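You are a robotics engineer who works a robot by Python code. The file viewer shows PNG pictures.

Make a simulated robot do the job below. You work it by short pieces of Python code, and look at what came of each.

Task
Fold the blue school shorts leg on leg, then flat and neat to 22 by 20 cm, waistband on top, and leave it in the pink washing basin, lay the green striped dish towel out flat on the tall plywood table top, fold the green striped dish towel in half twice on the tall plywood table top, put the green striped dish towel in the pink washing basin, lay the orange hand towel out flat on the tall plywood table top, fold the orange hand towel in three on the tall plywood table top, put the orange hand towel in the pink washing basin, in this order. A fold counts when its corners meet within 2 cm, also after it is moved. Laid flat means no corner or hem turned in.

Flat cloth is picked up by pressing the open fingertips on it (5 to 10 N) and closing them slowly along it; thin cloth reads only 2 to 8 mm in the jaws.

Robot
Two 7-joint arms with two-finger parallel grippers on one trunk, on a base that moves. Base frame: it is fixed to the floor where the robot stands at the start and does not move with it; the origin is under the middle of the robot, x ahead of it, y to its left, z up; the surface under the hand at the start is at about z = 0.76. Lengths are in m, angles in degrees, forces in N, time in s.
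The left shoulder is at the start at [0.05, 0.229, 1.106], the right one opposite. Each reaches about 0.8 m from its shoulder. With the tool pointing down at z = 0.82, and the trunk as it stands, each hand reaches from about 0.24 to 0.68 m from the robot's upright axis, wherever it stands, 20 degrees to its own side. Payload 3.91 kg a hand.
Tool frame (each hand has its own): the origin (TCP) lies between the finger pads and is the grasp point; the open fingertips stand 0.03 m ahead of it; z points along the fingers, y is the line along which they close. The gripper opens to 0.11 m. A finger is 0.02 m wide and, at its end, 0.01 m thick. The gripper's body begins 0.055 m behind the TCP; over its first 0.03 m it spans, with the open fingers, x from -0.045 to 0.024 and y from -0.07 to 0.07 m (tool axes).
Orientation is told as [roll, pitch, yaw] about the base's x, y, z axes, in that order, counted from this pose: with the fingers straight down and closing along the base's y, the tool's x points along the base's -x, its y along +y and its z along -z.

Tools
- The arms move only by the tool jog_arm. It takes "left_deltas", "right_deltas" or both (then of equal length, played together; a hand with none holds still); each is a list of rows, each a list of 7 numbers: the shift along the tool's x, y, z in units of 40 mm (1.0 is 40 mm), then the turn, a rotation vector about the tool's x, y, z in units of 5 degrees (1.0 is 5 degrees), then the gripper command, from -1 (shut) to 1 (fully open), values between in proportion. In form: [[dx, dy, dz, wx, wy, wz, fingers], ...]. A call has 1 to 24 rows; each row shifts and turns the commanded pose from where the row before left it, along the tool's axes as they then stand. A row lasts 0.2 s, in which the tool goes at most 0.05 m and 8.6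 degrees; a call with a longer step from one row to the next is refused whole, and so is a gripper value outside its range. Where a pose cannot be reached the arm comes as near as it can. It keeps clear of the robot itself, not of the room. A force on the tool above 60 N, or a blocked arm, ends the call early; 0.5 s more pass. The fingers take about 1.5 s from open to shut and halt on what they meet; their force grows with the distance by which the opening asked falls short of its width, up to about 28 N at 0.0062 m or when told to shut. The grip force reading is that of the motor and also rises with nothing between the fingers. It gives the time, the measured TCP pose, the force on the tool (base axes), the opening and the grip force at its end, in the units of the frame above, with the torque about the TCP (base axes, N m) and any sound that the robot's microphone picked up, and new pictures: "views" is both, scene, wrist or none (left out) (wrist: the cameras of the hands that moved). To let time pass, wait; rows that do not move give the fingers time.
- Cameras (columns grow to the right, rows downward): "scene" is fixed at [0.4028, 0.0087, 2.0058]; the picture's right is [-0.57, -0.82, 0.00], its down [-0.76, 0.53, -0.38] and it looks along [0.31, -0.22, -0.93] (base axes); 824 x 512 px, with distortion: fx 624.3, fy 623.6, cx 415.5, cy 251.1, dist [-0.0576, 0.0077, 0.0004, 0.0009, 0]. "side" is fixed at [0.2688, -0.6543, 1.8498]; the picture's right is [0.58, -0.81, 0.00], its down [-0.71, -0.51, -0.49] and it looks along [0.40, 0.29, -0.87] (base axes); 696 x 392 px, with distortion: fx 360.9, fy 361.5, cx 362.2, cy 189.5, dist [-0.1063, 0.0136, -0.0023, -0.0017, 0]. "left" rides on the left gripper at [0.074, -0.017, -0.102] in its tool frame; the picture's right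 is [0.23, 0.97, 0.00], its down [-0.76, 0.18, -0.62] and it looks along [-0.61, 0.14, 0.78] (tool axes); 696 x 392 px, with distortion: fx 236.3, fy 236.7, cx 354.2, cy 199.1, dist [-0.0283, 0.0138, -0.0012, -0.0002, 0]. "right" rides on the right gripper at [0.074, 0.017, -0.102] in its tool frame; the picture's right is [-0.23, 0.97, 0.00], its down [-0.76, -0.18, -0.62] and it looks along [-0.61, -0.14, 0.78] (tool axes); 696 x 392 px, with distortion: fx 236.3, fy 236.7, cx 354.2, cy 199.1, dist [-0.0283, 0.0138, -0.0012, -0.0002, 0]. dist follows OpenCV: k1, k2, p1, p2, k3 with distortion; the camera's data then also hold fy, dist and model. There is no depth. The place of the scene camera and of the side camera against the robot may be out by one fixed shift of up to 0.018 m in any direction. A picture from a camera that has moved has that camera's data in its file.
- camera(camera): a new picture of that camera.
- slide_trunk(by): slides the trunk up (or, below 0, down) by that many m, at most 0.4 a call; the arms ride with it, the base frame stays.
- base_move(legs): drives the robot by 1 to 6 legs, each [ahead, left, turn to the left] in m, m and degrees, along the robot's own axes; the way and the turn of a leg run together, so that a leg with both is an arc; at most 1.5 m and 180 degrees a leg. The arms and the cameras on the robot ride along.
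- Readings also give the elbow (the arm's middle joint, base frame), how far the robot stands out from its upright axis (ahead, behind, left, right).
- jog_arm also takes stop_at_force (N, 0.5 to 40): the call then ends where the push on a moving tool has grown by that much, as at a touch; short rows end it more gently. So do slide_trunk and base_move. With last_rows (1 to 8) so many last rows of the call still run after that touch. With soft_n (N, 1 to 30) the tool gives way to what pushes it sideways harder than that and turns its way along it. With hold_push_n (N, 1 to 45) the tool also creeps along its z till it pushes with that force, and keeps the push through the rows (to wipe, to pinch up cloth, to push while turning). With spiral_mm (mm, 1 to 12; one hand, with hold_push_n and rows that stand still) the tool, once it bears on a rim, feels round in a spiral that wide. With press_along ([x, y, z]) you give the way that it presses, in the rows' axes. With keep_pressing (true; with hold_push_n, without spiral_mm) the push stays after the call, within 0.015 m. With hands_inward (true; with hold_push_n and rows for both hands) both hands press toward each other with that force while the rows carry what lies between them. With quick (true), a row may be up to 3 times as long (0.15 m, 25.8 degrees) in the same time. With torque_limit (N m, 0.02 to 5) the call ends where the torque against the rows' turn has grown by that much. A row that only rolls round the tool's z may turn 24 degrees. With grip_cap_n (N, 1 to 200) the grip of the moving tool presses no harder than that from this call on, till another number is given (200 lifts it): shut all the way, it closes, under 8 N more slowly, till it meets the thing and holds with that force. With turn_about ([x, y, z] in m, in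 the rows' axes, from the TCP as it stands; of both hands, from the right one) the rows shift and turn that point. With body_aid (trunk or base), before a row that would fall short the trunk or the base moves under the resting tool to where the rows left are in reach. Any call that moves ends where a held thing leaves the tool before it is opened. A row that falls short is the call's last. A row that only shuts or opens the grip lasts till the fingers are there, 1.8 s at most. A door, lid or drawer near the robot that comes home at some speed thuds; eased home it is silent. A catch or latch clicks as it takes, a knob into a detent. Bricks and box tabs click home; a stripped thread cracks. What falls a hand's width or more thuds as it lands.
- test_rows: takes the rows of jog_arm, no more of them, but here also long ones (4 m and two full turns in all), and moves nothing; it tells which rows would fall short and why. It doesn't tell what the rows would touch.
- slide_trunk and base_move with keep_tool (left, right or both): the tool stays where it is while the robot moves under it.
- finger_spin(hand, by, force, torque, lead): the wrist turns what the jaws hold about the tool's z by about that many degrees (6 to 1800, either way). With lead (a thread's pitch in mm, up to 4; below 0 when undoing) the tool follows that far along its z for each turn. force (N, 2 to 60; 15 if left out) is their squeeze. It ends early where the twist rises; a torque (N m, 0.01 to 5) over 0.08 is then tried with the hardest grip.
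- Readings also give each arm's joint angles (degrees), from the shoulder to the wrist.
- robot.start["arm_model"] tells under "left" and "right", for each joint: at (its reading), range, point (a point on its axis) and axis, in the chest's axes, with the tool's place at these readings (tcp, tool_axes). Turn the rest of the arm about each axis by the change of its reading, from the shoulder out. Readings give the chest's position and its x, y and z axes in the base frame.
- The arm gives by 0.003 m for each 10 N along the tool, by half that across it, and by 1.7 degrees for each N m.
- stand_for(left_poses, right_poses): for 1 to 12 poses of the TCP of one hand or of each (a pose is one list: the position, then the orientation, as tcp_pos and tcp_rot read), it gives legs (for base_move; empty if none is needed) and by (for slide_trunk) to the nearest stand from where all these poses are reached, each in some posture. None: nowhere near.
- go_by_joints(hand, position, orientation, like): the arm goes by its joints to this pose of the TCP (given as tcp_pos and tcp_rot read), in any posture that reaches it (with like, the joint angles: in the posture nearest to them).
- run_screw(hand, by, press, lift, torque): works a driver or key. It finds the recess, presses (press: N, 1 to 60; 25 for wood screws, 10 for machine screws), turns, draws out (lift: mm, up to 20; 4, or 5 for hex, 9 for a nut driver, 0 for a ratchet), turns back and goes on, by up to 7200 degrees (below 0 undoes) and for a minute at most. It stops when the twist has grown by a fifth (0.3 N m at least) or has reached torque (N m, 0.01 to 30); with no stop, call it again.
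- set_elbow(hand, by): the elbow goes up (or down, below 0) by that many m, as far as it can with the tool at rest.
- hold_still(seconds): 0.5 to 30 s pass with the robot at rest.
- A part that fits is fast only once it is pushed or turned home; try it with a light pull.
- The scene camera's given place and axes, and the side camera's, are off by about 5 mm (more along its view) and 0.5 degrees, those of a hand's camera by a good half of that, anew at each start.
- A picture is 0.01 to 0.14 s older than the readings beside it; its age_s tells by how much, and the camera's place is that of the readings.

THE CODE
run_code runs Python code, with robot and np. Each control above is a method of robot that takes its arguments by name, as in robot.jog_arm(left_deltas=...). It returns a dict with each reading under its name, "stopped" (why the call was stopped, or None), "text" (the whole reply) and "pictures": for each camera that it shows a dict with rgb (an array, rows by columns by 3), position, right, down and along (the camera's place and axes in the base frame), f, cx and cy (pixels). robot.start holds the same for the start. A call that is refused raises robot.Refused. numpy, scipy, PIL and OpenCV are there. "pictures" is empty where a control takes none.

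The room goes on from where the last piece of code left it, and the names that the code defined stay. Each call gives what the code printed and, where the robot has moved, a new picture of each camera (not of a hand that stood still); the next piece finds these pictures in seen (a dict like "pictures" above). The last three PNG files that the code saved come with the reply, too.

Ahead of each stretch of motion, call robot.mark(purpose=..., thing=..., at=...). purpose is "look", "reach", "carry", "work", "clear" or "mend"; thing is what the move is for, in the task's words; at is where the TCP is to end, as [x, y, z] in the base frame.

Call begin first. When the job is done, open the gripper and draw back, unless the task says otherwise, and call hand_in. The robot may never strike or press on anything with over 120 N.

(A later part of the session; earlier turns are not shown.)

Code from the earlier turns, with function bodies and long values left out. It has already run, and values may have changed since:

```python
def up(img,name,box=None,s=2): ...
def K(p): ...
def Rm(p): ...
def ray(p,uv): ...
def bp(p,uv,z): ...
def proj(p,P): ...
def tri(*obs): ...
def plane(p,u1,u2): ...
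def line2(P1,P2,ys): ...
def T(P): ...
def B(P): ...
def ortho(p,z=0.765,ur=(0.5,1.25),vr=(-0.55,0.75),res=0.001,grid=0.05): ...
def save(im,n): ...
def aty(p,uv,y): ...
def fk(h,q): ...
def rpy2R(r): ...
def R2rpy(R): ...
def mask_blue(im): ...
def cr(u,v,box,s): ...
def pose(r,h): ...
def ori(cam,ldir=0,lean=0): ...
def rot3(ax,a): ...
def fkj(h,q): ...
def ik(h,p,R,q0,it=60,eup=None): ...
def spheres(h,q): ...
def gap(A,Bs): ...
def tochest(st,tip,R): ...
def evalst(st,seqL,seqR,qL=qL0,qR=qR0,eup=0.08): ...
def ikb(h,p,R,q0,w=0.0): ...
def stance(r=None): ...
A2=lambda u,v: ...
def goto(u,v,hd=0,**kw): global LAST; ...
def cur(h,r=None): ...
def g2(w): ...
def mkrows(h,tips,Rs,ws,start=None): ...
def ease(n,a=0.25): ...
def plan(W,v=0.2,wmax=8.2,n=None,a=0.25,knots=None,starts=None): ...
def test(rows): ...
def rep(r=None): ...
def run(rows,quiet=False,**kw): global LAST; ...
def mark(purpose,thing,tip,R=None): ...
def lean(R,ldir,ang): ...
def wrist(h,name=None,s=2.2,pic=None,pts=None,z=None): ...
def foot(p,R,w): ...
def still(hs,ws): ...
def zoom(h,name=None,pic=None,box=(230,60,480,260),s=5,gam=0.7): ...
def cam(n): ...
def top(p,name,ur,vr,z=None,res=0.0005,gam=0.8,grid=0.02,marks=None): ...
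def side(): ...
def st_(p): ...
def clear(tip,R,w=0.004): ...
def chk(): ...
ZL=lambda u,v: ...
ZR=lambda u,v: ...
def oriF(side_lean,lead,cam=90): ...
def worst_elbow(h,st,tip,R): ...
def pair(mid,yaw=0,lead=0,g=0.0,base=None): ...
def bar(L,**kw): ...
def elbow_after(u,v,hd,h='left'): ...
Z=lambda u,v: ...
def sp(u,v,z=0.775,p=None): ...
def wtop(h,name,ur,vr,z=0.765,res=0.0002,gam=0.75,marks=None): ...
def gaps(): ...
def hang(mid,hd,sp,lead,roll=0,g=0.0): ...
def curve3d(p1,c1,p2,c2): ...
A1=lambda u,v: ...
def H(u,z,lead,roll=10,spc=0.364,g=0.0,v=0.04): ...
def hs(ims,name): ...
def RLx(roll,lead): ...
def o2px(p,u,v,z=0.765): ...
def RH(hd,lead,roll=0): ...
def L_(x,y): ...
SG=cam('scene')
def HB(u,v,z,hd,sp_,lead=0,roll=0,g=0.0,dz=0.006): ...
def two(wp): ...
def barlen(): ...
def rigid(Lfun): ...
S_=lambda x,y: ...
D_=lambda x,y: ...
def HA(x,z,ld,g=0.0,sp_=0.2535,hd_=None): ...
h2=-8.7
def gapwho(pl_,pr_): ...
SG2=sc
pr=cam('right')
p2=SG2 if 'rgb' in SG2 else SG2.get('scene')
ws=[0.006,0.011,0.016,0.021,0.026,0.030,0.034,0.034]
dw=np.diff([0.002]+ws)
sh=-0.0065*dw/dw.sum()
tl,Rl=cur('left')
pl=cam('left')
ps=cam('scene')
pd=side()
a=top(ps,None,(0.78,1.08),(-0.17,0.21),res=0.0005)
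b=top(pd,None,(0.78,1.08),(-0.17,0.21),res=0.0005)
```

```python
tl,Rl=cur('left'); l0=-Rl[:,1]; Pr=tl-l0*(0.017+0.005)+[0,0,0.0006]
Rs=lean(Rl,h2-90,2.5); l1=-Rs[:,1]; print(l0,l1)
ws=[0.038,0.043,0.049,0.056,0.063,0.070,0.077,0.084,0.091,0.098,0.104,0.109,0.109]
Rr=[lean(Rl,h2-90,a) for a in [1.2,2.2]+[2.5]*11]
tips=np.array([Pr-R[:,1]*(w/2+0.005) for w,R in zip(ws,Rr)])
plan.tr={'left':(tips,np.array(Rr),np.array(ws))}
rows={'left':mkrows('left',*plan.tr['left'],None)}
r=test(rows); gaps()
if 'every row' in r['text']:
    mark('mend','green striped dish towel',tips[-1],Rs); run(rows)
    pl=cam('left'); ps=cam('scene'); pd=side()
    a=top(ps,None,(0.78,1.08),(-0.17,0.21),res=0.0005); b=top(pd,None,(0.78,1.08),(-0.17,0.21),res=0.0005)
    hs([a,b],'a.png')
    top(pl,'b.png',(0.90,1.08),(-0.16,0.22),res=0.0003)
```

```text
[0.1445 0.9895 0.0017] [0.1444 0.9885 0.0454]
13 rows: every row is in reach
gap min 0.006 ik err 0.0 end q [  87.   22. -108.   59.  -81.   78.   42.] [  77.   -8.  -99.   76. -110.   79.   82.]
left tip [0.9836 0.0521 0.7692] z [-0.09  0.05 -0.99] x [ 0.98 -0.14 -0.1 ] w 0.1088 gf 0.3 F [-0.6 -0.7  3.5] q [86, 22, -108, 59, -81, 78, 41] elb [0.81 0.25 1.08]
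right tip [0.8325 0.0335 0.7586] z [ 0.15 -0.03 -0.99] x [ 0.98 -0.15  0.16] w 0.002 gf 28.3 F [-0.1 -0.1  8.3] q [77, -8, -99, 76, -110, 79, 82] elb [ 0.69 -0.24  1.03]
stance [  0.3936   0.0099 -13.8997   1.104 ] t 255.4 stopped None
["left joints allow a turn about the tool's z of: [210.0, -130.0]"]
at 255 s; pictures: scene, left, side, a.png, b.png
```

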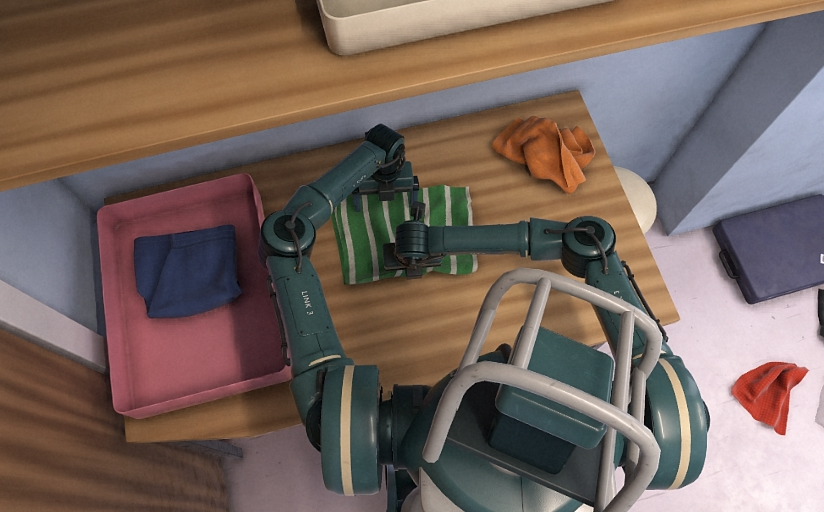

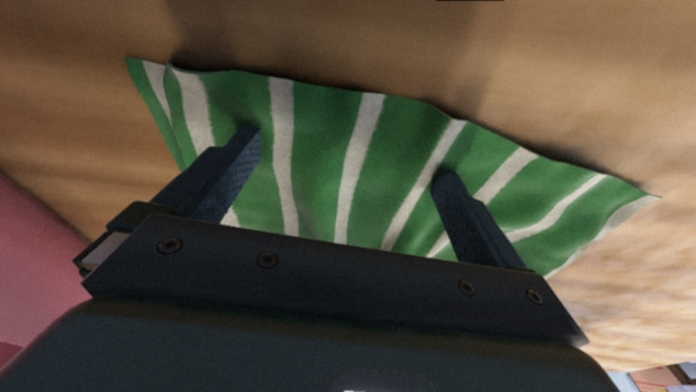

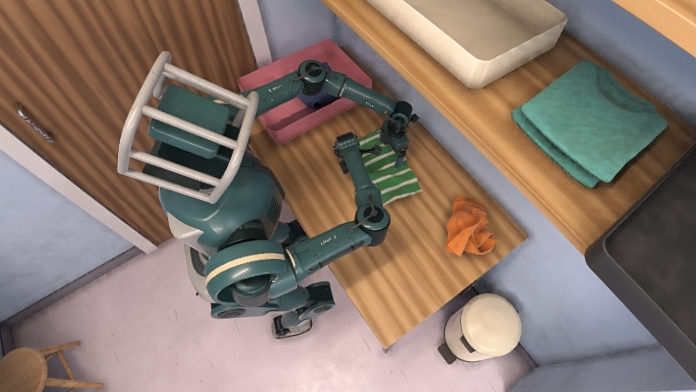

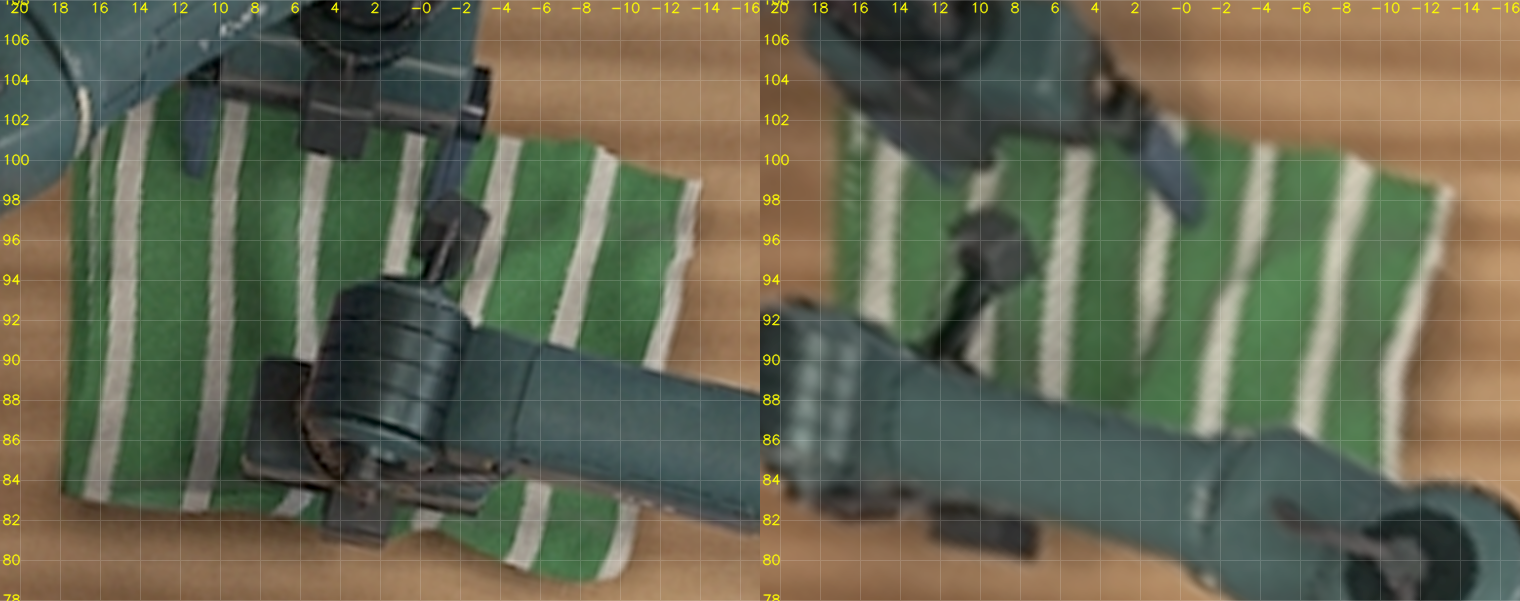

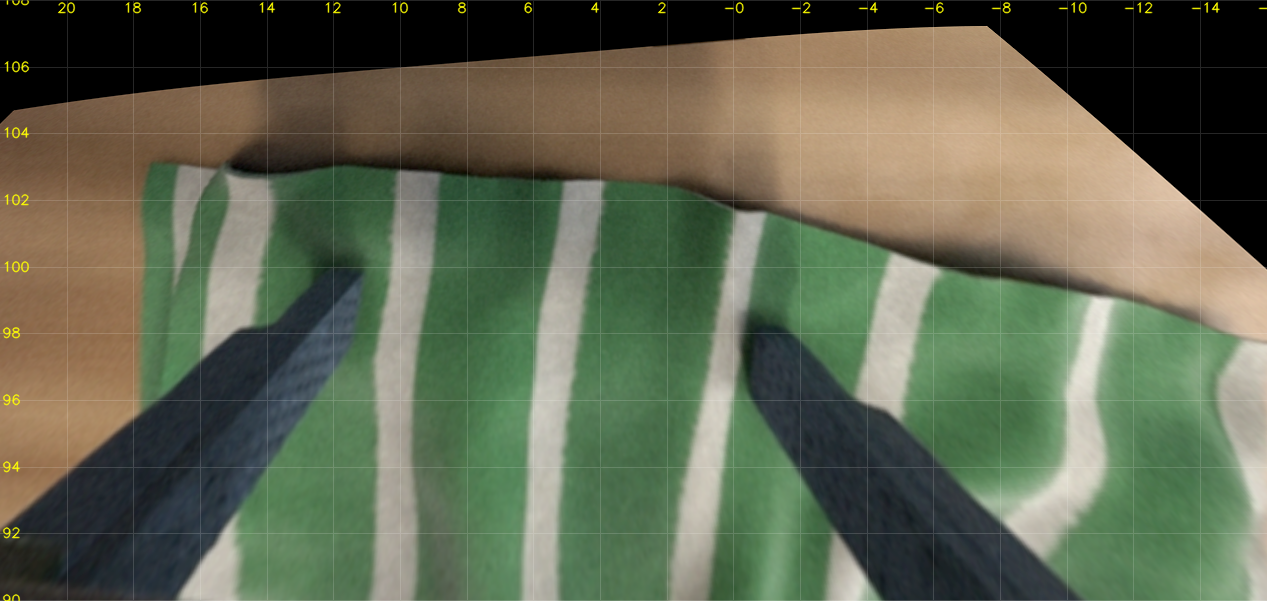

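```python
import scipy.signal as sg
def stripes(p,u,z=0.766,vr=(-0.17,0.21)):
    im=ortho(p,z,(u-0.003,u+0.003),vr,0.0005,0).astype(float).mean(0); v=vr[1]-np.arange(len(im))*0.0005
    wh=im[:,2]; gr=im[:,1]-im[:,0]
    pk,_=sg.find_peaks(wh,prominence=22,distance=14); o=[]
    for k in pk:
        lo=wh[max(0,k-24):k+24].min(); th=(wh[k]+lo)/2; a=k;b=k
        while a>0 and wh[a]>th:a-=1
        while b<len(wh)-1 and wh[b]>th:b+=1
        o.append(round((v[a]+v[b])/2*1000))
    e=np.where(gr>5)[0]
    return round(v[e[0]]*1000),o
for u in (1.0,0.985,0.96,0.92,0.88):
    print(u,'SG2',stripes(SG2,u),' now',stripes(ps,u))
hs([top(SG2,None,(0.88,1.06),(0.08,0.21),res=0.0002,grid=0.01),top(ps,None,(0.88,1.06),(0.08,0.21),res=0.0002,grid=0.01)],'a.png')
zoom('left',name='b.png',pic=pl,box=(110,40,290,190),s=7,gam=0.55)
zoom('left',name='c.png',pic=pl,box=(400,90,680,260),s=5,gam=0.6)
```

```text
1.0 SG2 (210, [148, 100, 52, 34, -17, -50, -101])  now (210, [162, 144, 110, 96, 51, 4, -22, -43, -92])
0.985 SG2 (210, [182, 153, 103, 53, 2, -48, -98, -142])  now (210, [163, 146, 97, 53, 6, -16, -39, -90, -136])
0.96 SG2 (210, [186, 168, 156, 107, 58, 7, -43, -94, -140])  now (174, [163, 148, 99, 56, 11, -15, -36, -84, -132])
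0.92 SG2 (180, [160, 111, 63, 14, -34, -84, -133])  now (174, [149, 100, 57, -12, -28, -74, -123])
0.88 SG2 (186, [167, 117, 68, 19, -29, -77, -126])  now (176, [153, 103, -1])
at 255 s; pictures: a.png, b.png, c.png
```

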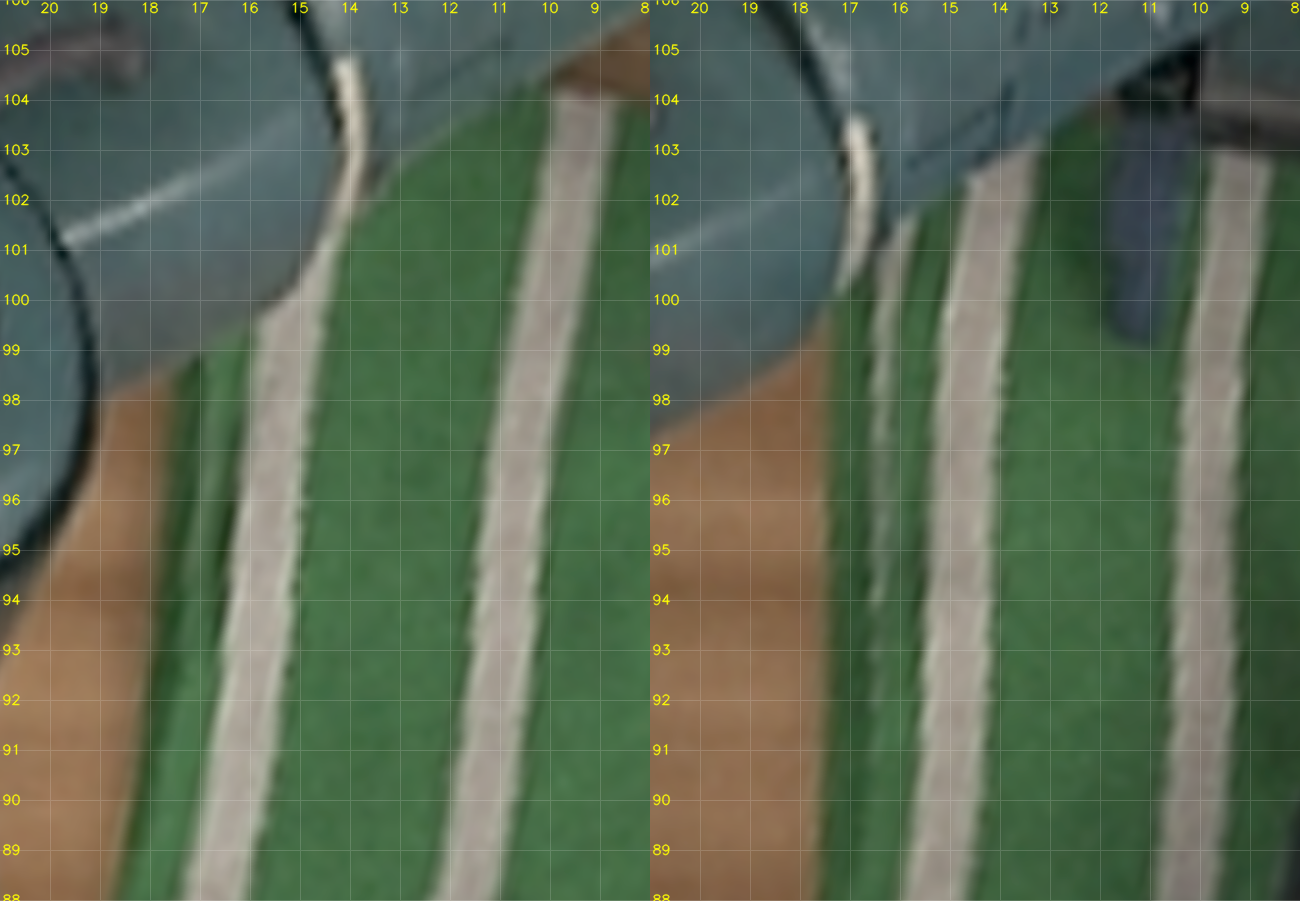

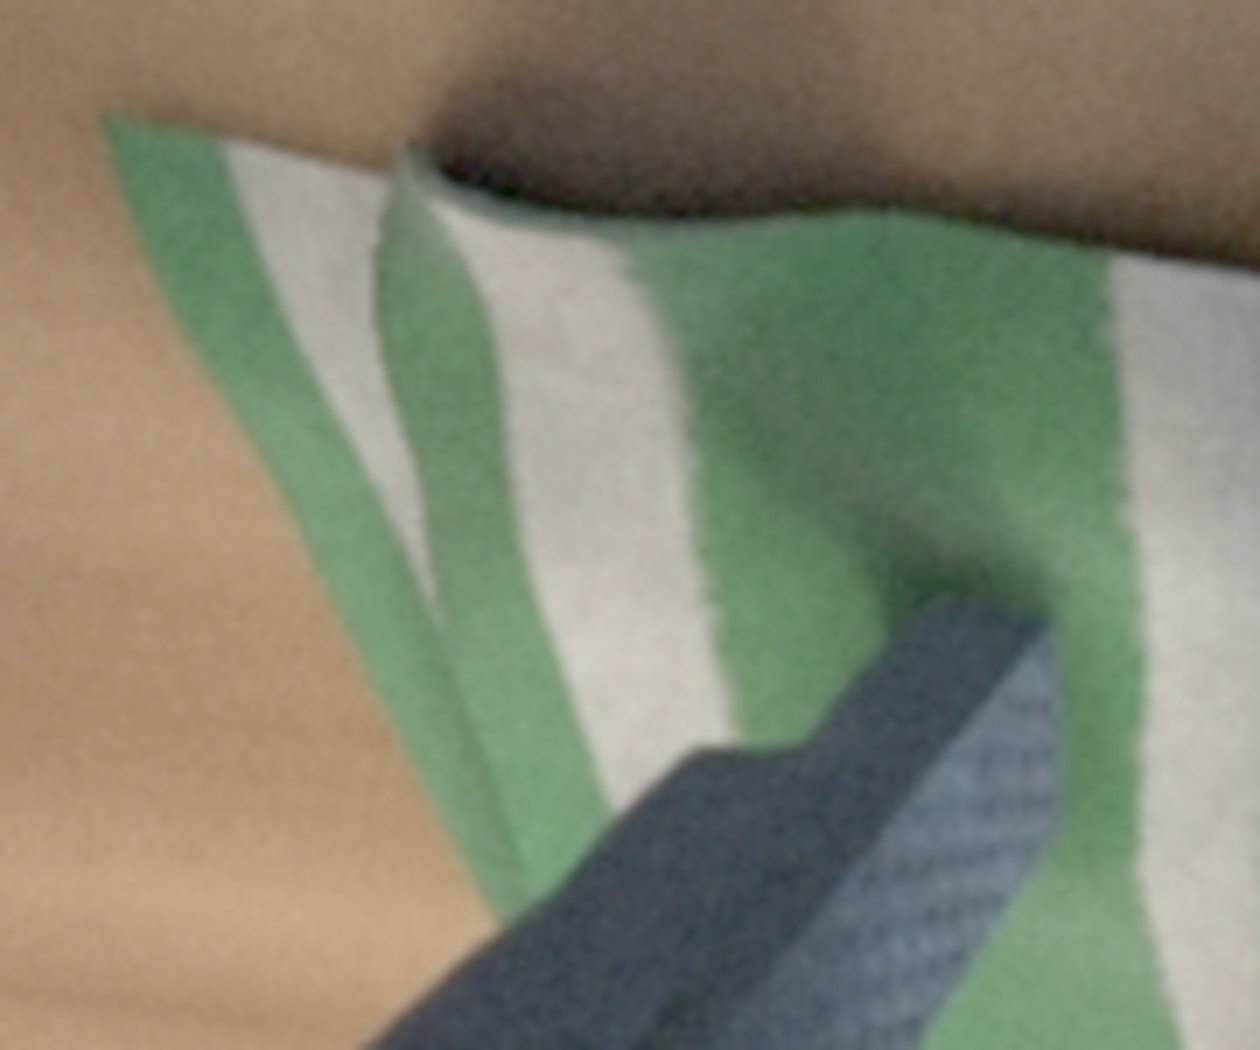

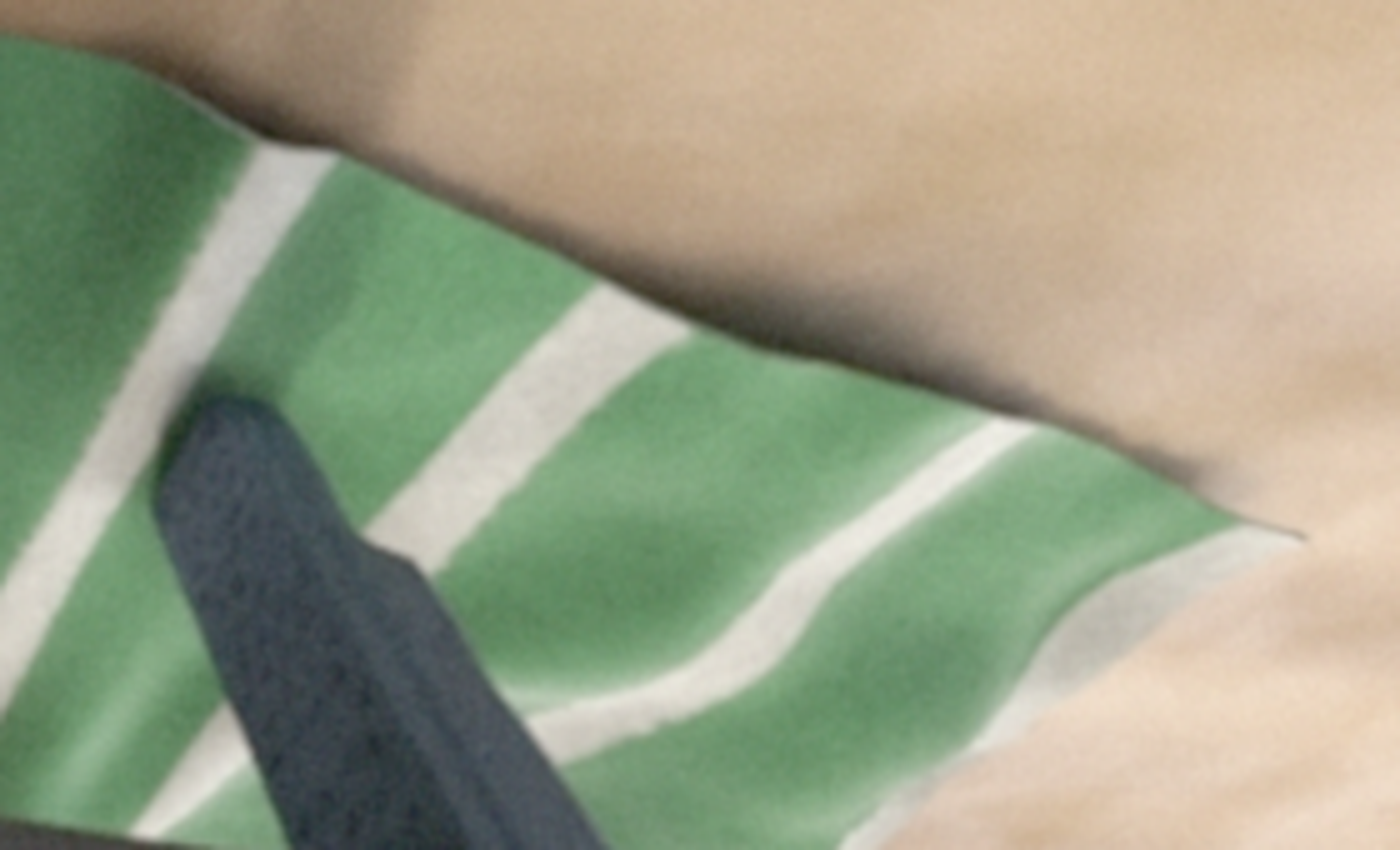

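```python
RLf2=ori(h2,h2,2)
tl,Rl=cur('left')
W={'left':[(tl+[0.001,-0.004,0.012],Rl,0.104),([0.990,0.018,0.789],RLf2,0.07),([0.994,0.0065,0.783],RLf2,0.056)]}
rows=plan(W,n=7,a=0.15); r=test(rows); gaps()
if 'every row' in r['text']:
    mark('mend','green striped dish towel',[0.994,0.0065,0.783],RLf2); run(rows)
    pl=cam('left'); ps=cam('scene'); tl,Rl=cur('left')
    for u in (1.0,0.985,0.96): print(u,stripes(ps,u))
    top(pl,'b.png',(0.93,1.07),(-0.10,0.20),z=0.770,res=0.00022,grid=0.01,marks=foot(np.r_[tl[:2],0.766],Rl,0.056))
    zoom('left',name='c.png',pic=pl,box=(230,50,480,200),s=5.5,gam=0.55)
```

```text
7 rows: every row is in reach
gap min 0.014 ik err 0.0 end q [  87.   17. -106.   56.  -81.   76.   43.] [  77.   -8.  -99.   76. -110.   79.   82.]
left tip [0.9934 0.0071 0.7809] z [-0.04  0.01 -1.  ] x [ 0.99 -0.15 -0.04] w 0.0564 gf 0.1 F [0.1 0.4 0.1] q [87, 17, -106, 56, -82, 76, 43] elb [0.81 0.22 1.08]
right tip [0.8325 0.0335 0.7586] z [ 0.15 -0.03 -0.99] x [ 0.98 -0.15  0.16] w 0.002 gf 27.8 F [-0.2 -0.7  9.1] q [77, -8, -99, 76, -110, 79, 82] elb [ 0.69 -0.24  1.03]
stance [  0.3939   0.01   -13.8997   1.104 ] t 257.3 stopped None
["left joints allow a turn about the tool's z of: [210.0, -130.0]"]
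1.0 (210, [191, 163, 95, 51, 3, -43, -92])
0.985 (210, [189, 146, 97, 53, 5, -40, -89, -136])
0.96 (210, [197, 176, 162, 148, 99, 56, 10, -14, -36, -84, -132])
at 257 s; pictures: scene, left, side, b.png, c.png
```

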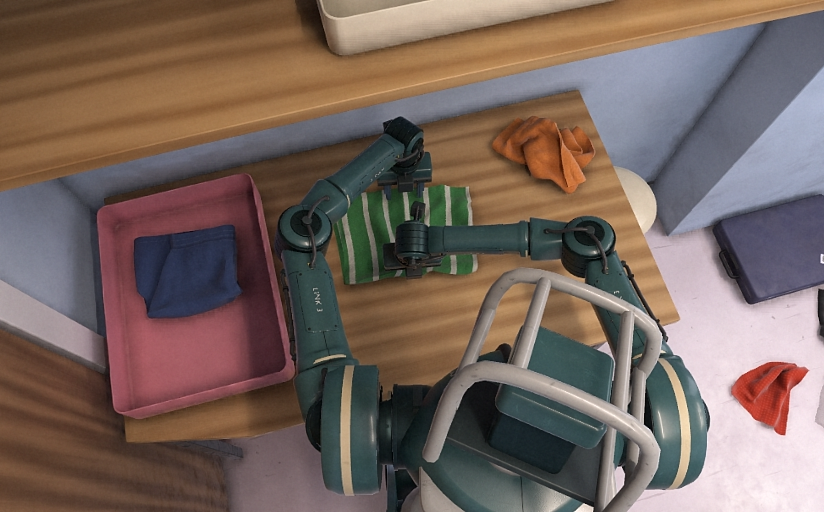

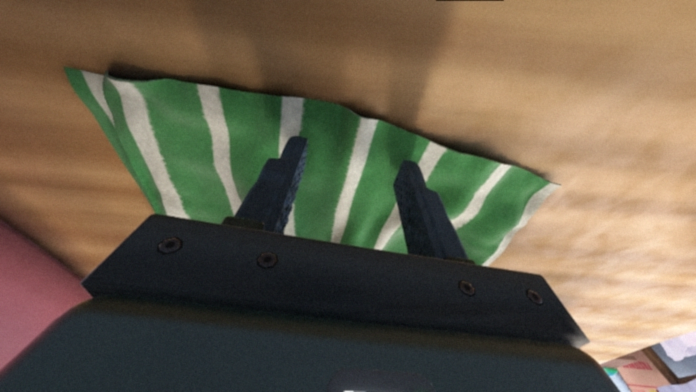

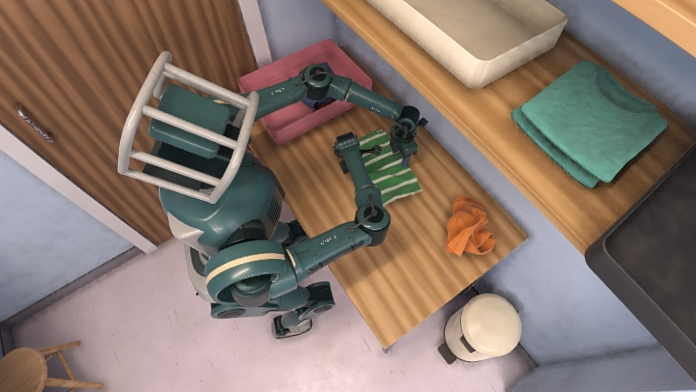

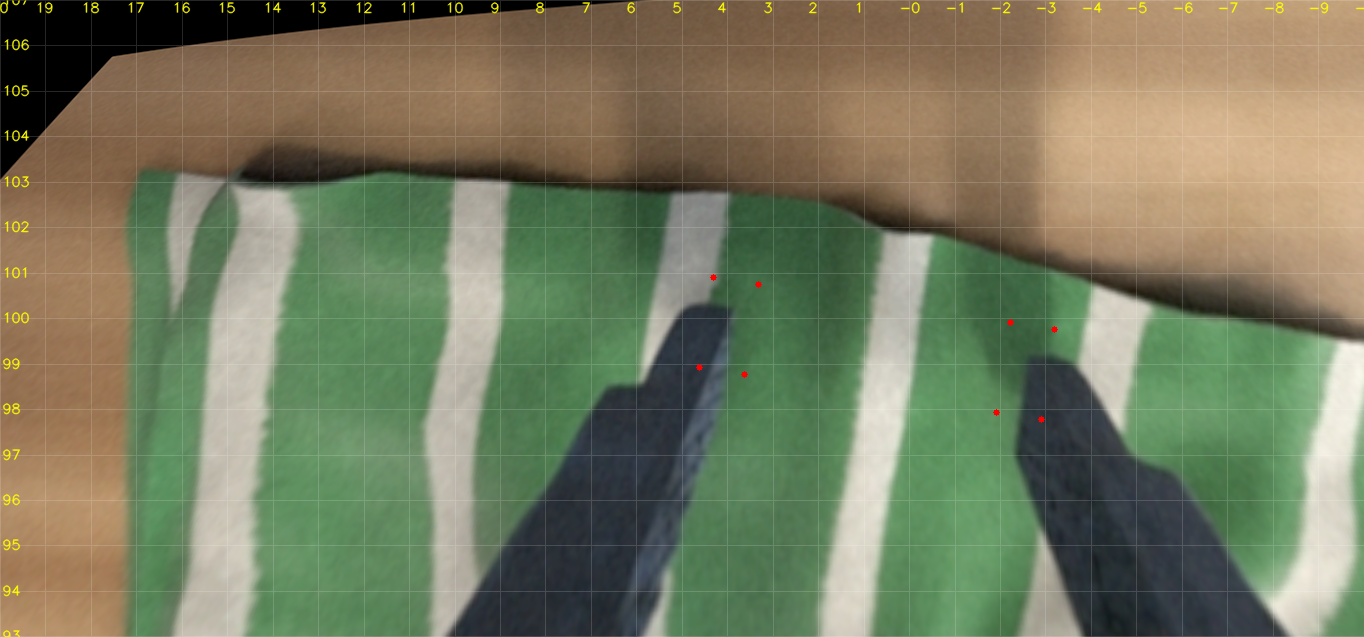

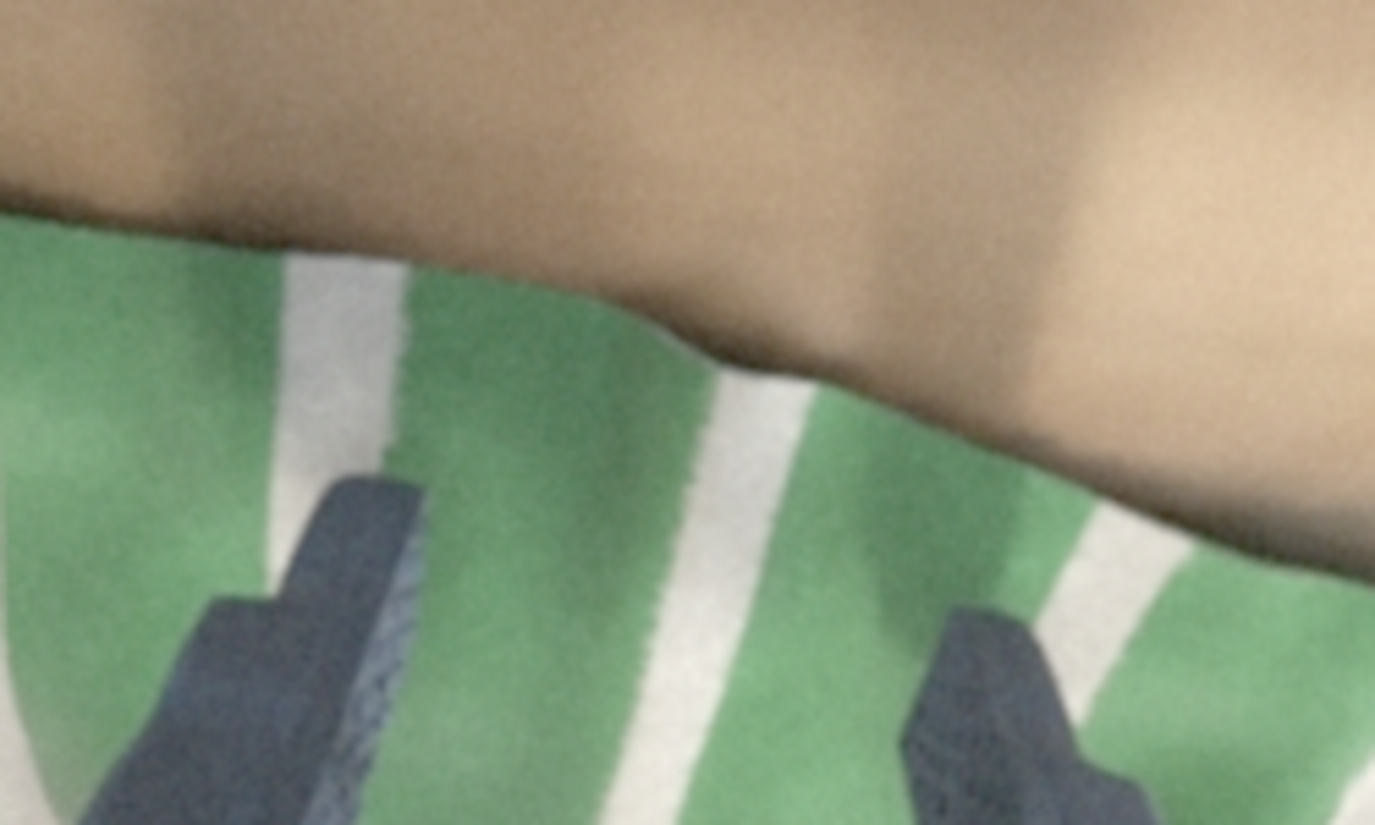

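```python
rows=plan({'left':[([0.9945,0.0090,0.7685],RLf2,0.056)]},n=3,a=0.15)
mark('work','green striped dish towel',[0.9945,0.009,0.765],RLf2); run(rows,quiet=True)
run(still(['left'],[0.056]*5),hold_push_n=10)
plA=cam('left')
run(still(['left'],[0.056,0.052,0.048,0.044,0.040,0.036,0.036]),hold_push_n=10)
plB=cam('left'); ps=cam('scene')
a=top(plA,None,(0.94,1.05),(-0.12,0.20),z=0.766,res=0.00023,grid=0.01); b=top(plB,None,(0.94,1.05),(-0.12,0.20),z=0.766,res=0.00023,grid=0.01)
save(np.vstack([a,b]),'b.png')
zoom('left',name='c.png',pic=plB,box=(230,50,480,200),s=5.5,gam=0.55)
```

```text
left tip [0.9951 0.0088 0.7661] z [-0.03 -0.   -1.  ] x [ 0.99 -0.15 -0.03] w 0.0561 gf 0.1 F [-1.6  2.5 10.6] q [85, 17, -106, 54, -82, 74, 42] elb [0.81 0.22 1.07]
right tip [0.8323 0.0334 0.7587] z [ 0.16 -0.03 -0.99] x [ 0.98 -0.15  0.16] w 0.002 gf 27.8 F [ 0.7 -0.5  8.1] q [77, -8, -100, 76, -110, 78, 82] elb [ 0.69 -0.24  1.03]
stance [  0.393    0.0101 -13.895    1.1041] t 259.3 stopped None
["left joints allow a turn about the tool's z of: [210.0, -130.0]"]
left tip [0.9952 0.0073 0.766 ] z [-0.03 -0.   -1.  ] x [ 0.99 -0.15 -0.03] w 0.035 gf 1.6 F [-0.6 -0.3 10.1] q [85, 17, -106, 54, -82, 74, 42] elb [0.81 0.22 1.07]
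right tip [0.8323 0.0334 0.7587] z [ 0.16 -0.03 -0.99] x [ 0.98 -0.15  0.16] w 0.002 gf 27.5 F [ 0.8 -0.   7.7] q [77, -8, -99, 76, -110, 78, 82] elb [ 0.69 -0.24  1.03]
stance [  0.3932   0.0099 -13.8997   1.104 ] t 261.9 stopped None
["left joints allow a turn about the tool's z of: [210.0, -130.0]"]
at 262 s; pictures: scene, left, side, b.png, c.png
```

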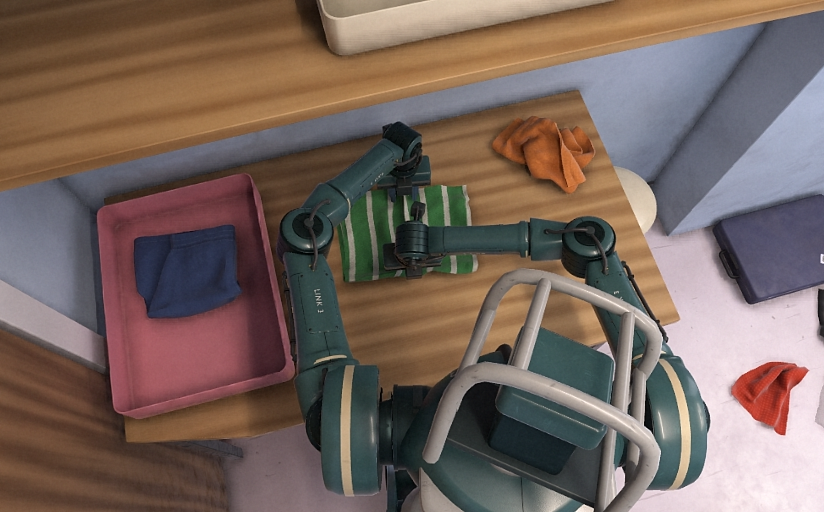

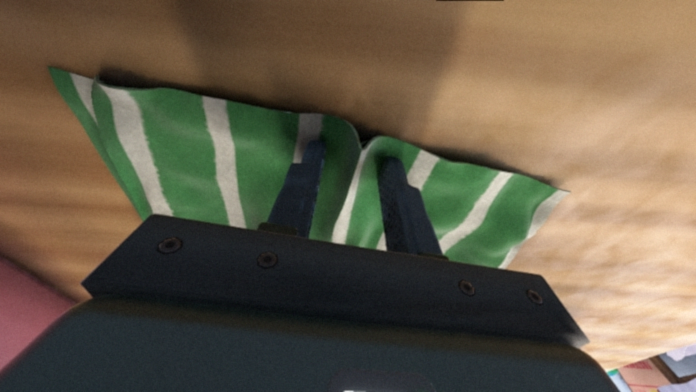

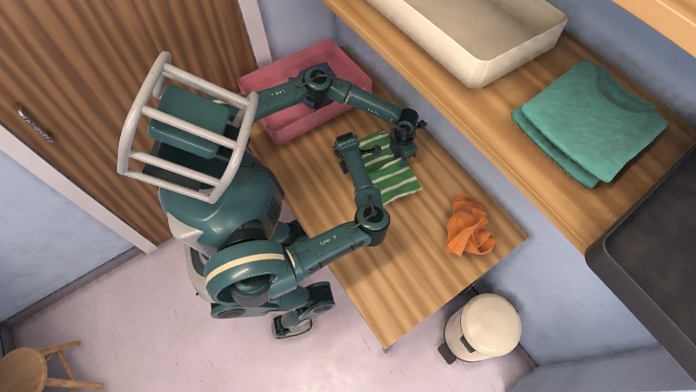

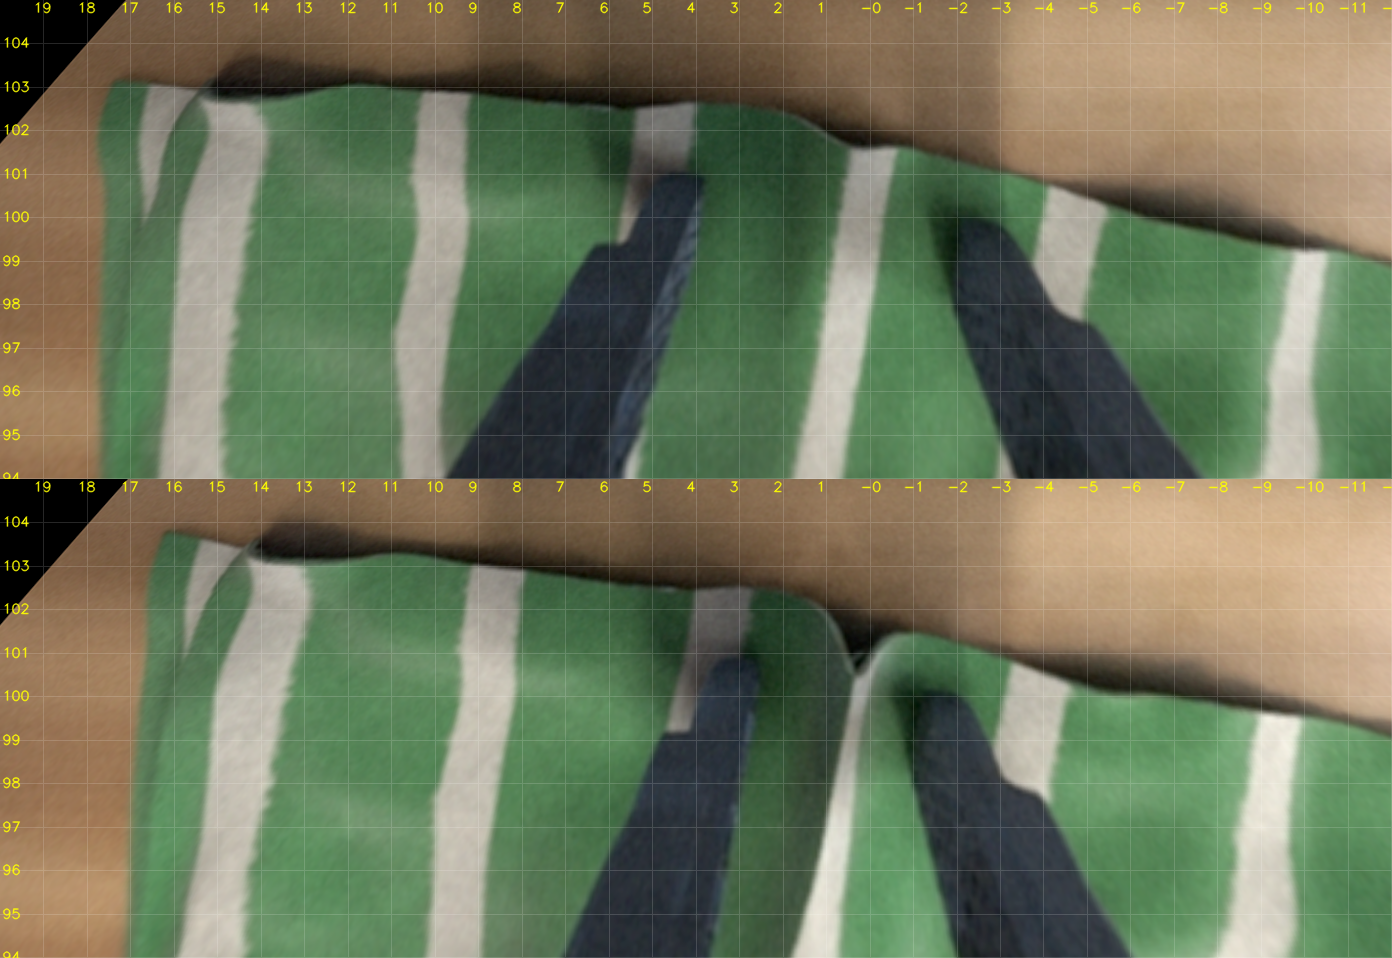

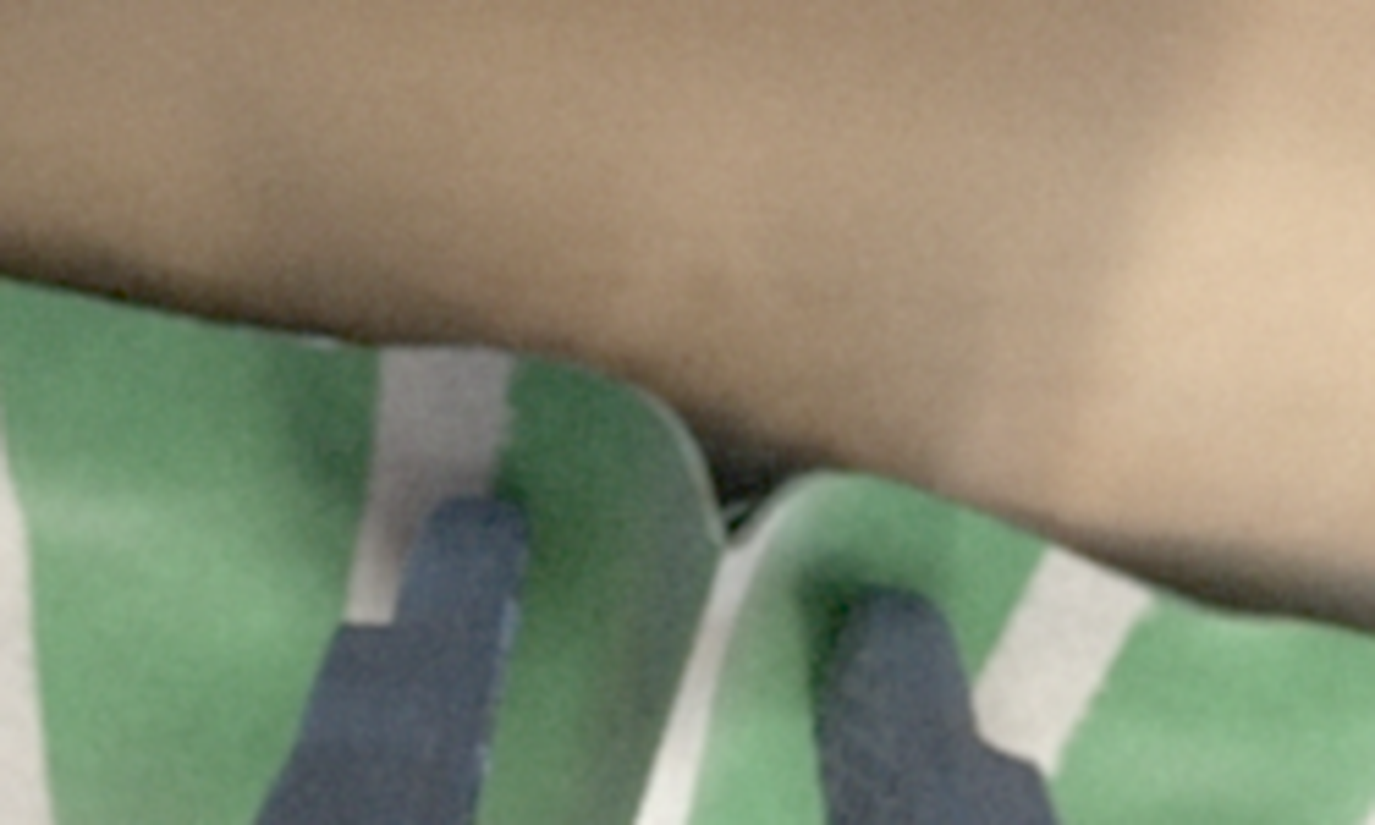

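```python
run(still(['left'],[0.032,0.027,0.022,0.017,0.012,0.007,0.002,0.0,0.0]),hold_push_n=10)
plC=cam('left'); ps=cam('scene'); pd=side()
top(plC,'b.png',(0.94,1.06),(-0.12,0.18),z=0.766,res=0.00022,grid=0.01)
zoom('left',name='c.png',pic=plC,box=(280,80,440,190),s=8,gam=0.5)
a=top(ps,None,(0.78,1.08),(-0.17,0.21),res=0.0005); b=top(pd,None,(0.78,1.08),(-0.17,0.21),res=0.0005)
hs([a,b],'a.png')
```

```text
left tip [0.9955 0.0072 0.766 ] z [-0.03  0.   -1.  ] x [ 0.99 -0.15 -0.03] w 0.0061 gf 2.5 F [-0.7 -1.1 10.1] q [85, 17, -106, 55, -82, 74, 42] elb [0.81 0.22 1.07]
right tip [0.8323 0.0334 0.7587] z [ 0.16 -0.03 -0.99] x [ 0.98 -0.15  0.16] w 0.002 gf 28.3 F [ 0.5 -0.   7.4] q [77, -8, -99, 76, -110, 78, 82] elb [ 0.69 -0.24  1.03]
stance [  0.3932   0.0098 -13.8997   1.104 ] t 274.7 stopped None
["left joints allow a turn about the tool's z of: [210.0, -130.0]"]
at 275 s; pictures: scene, left, side, b.png, c.png, a.png
```

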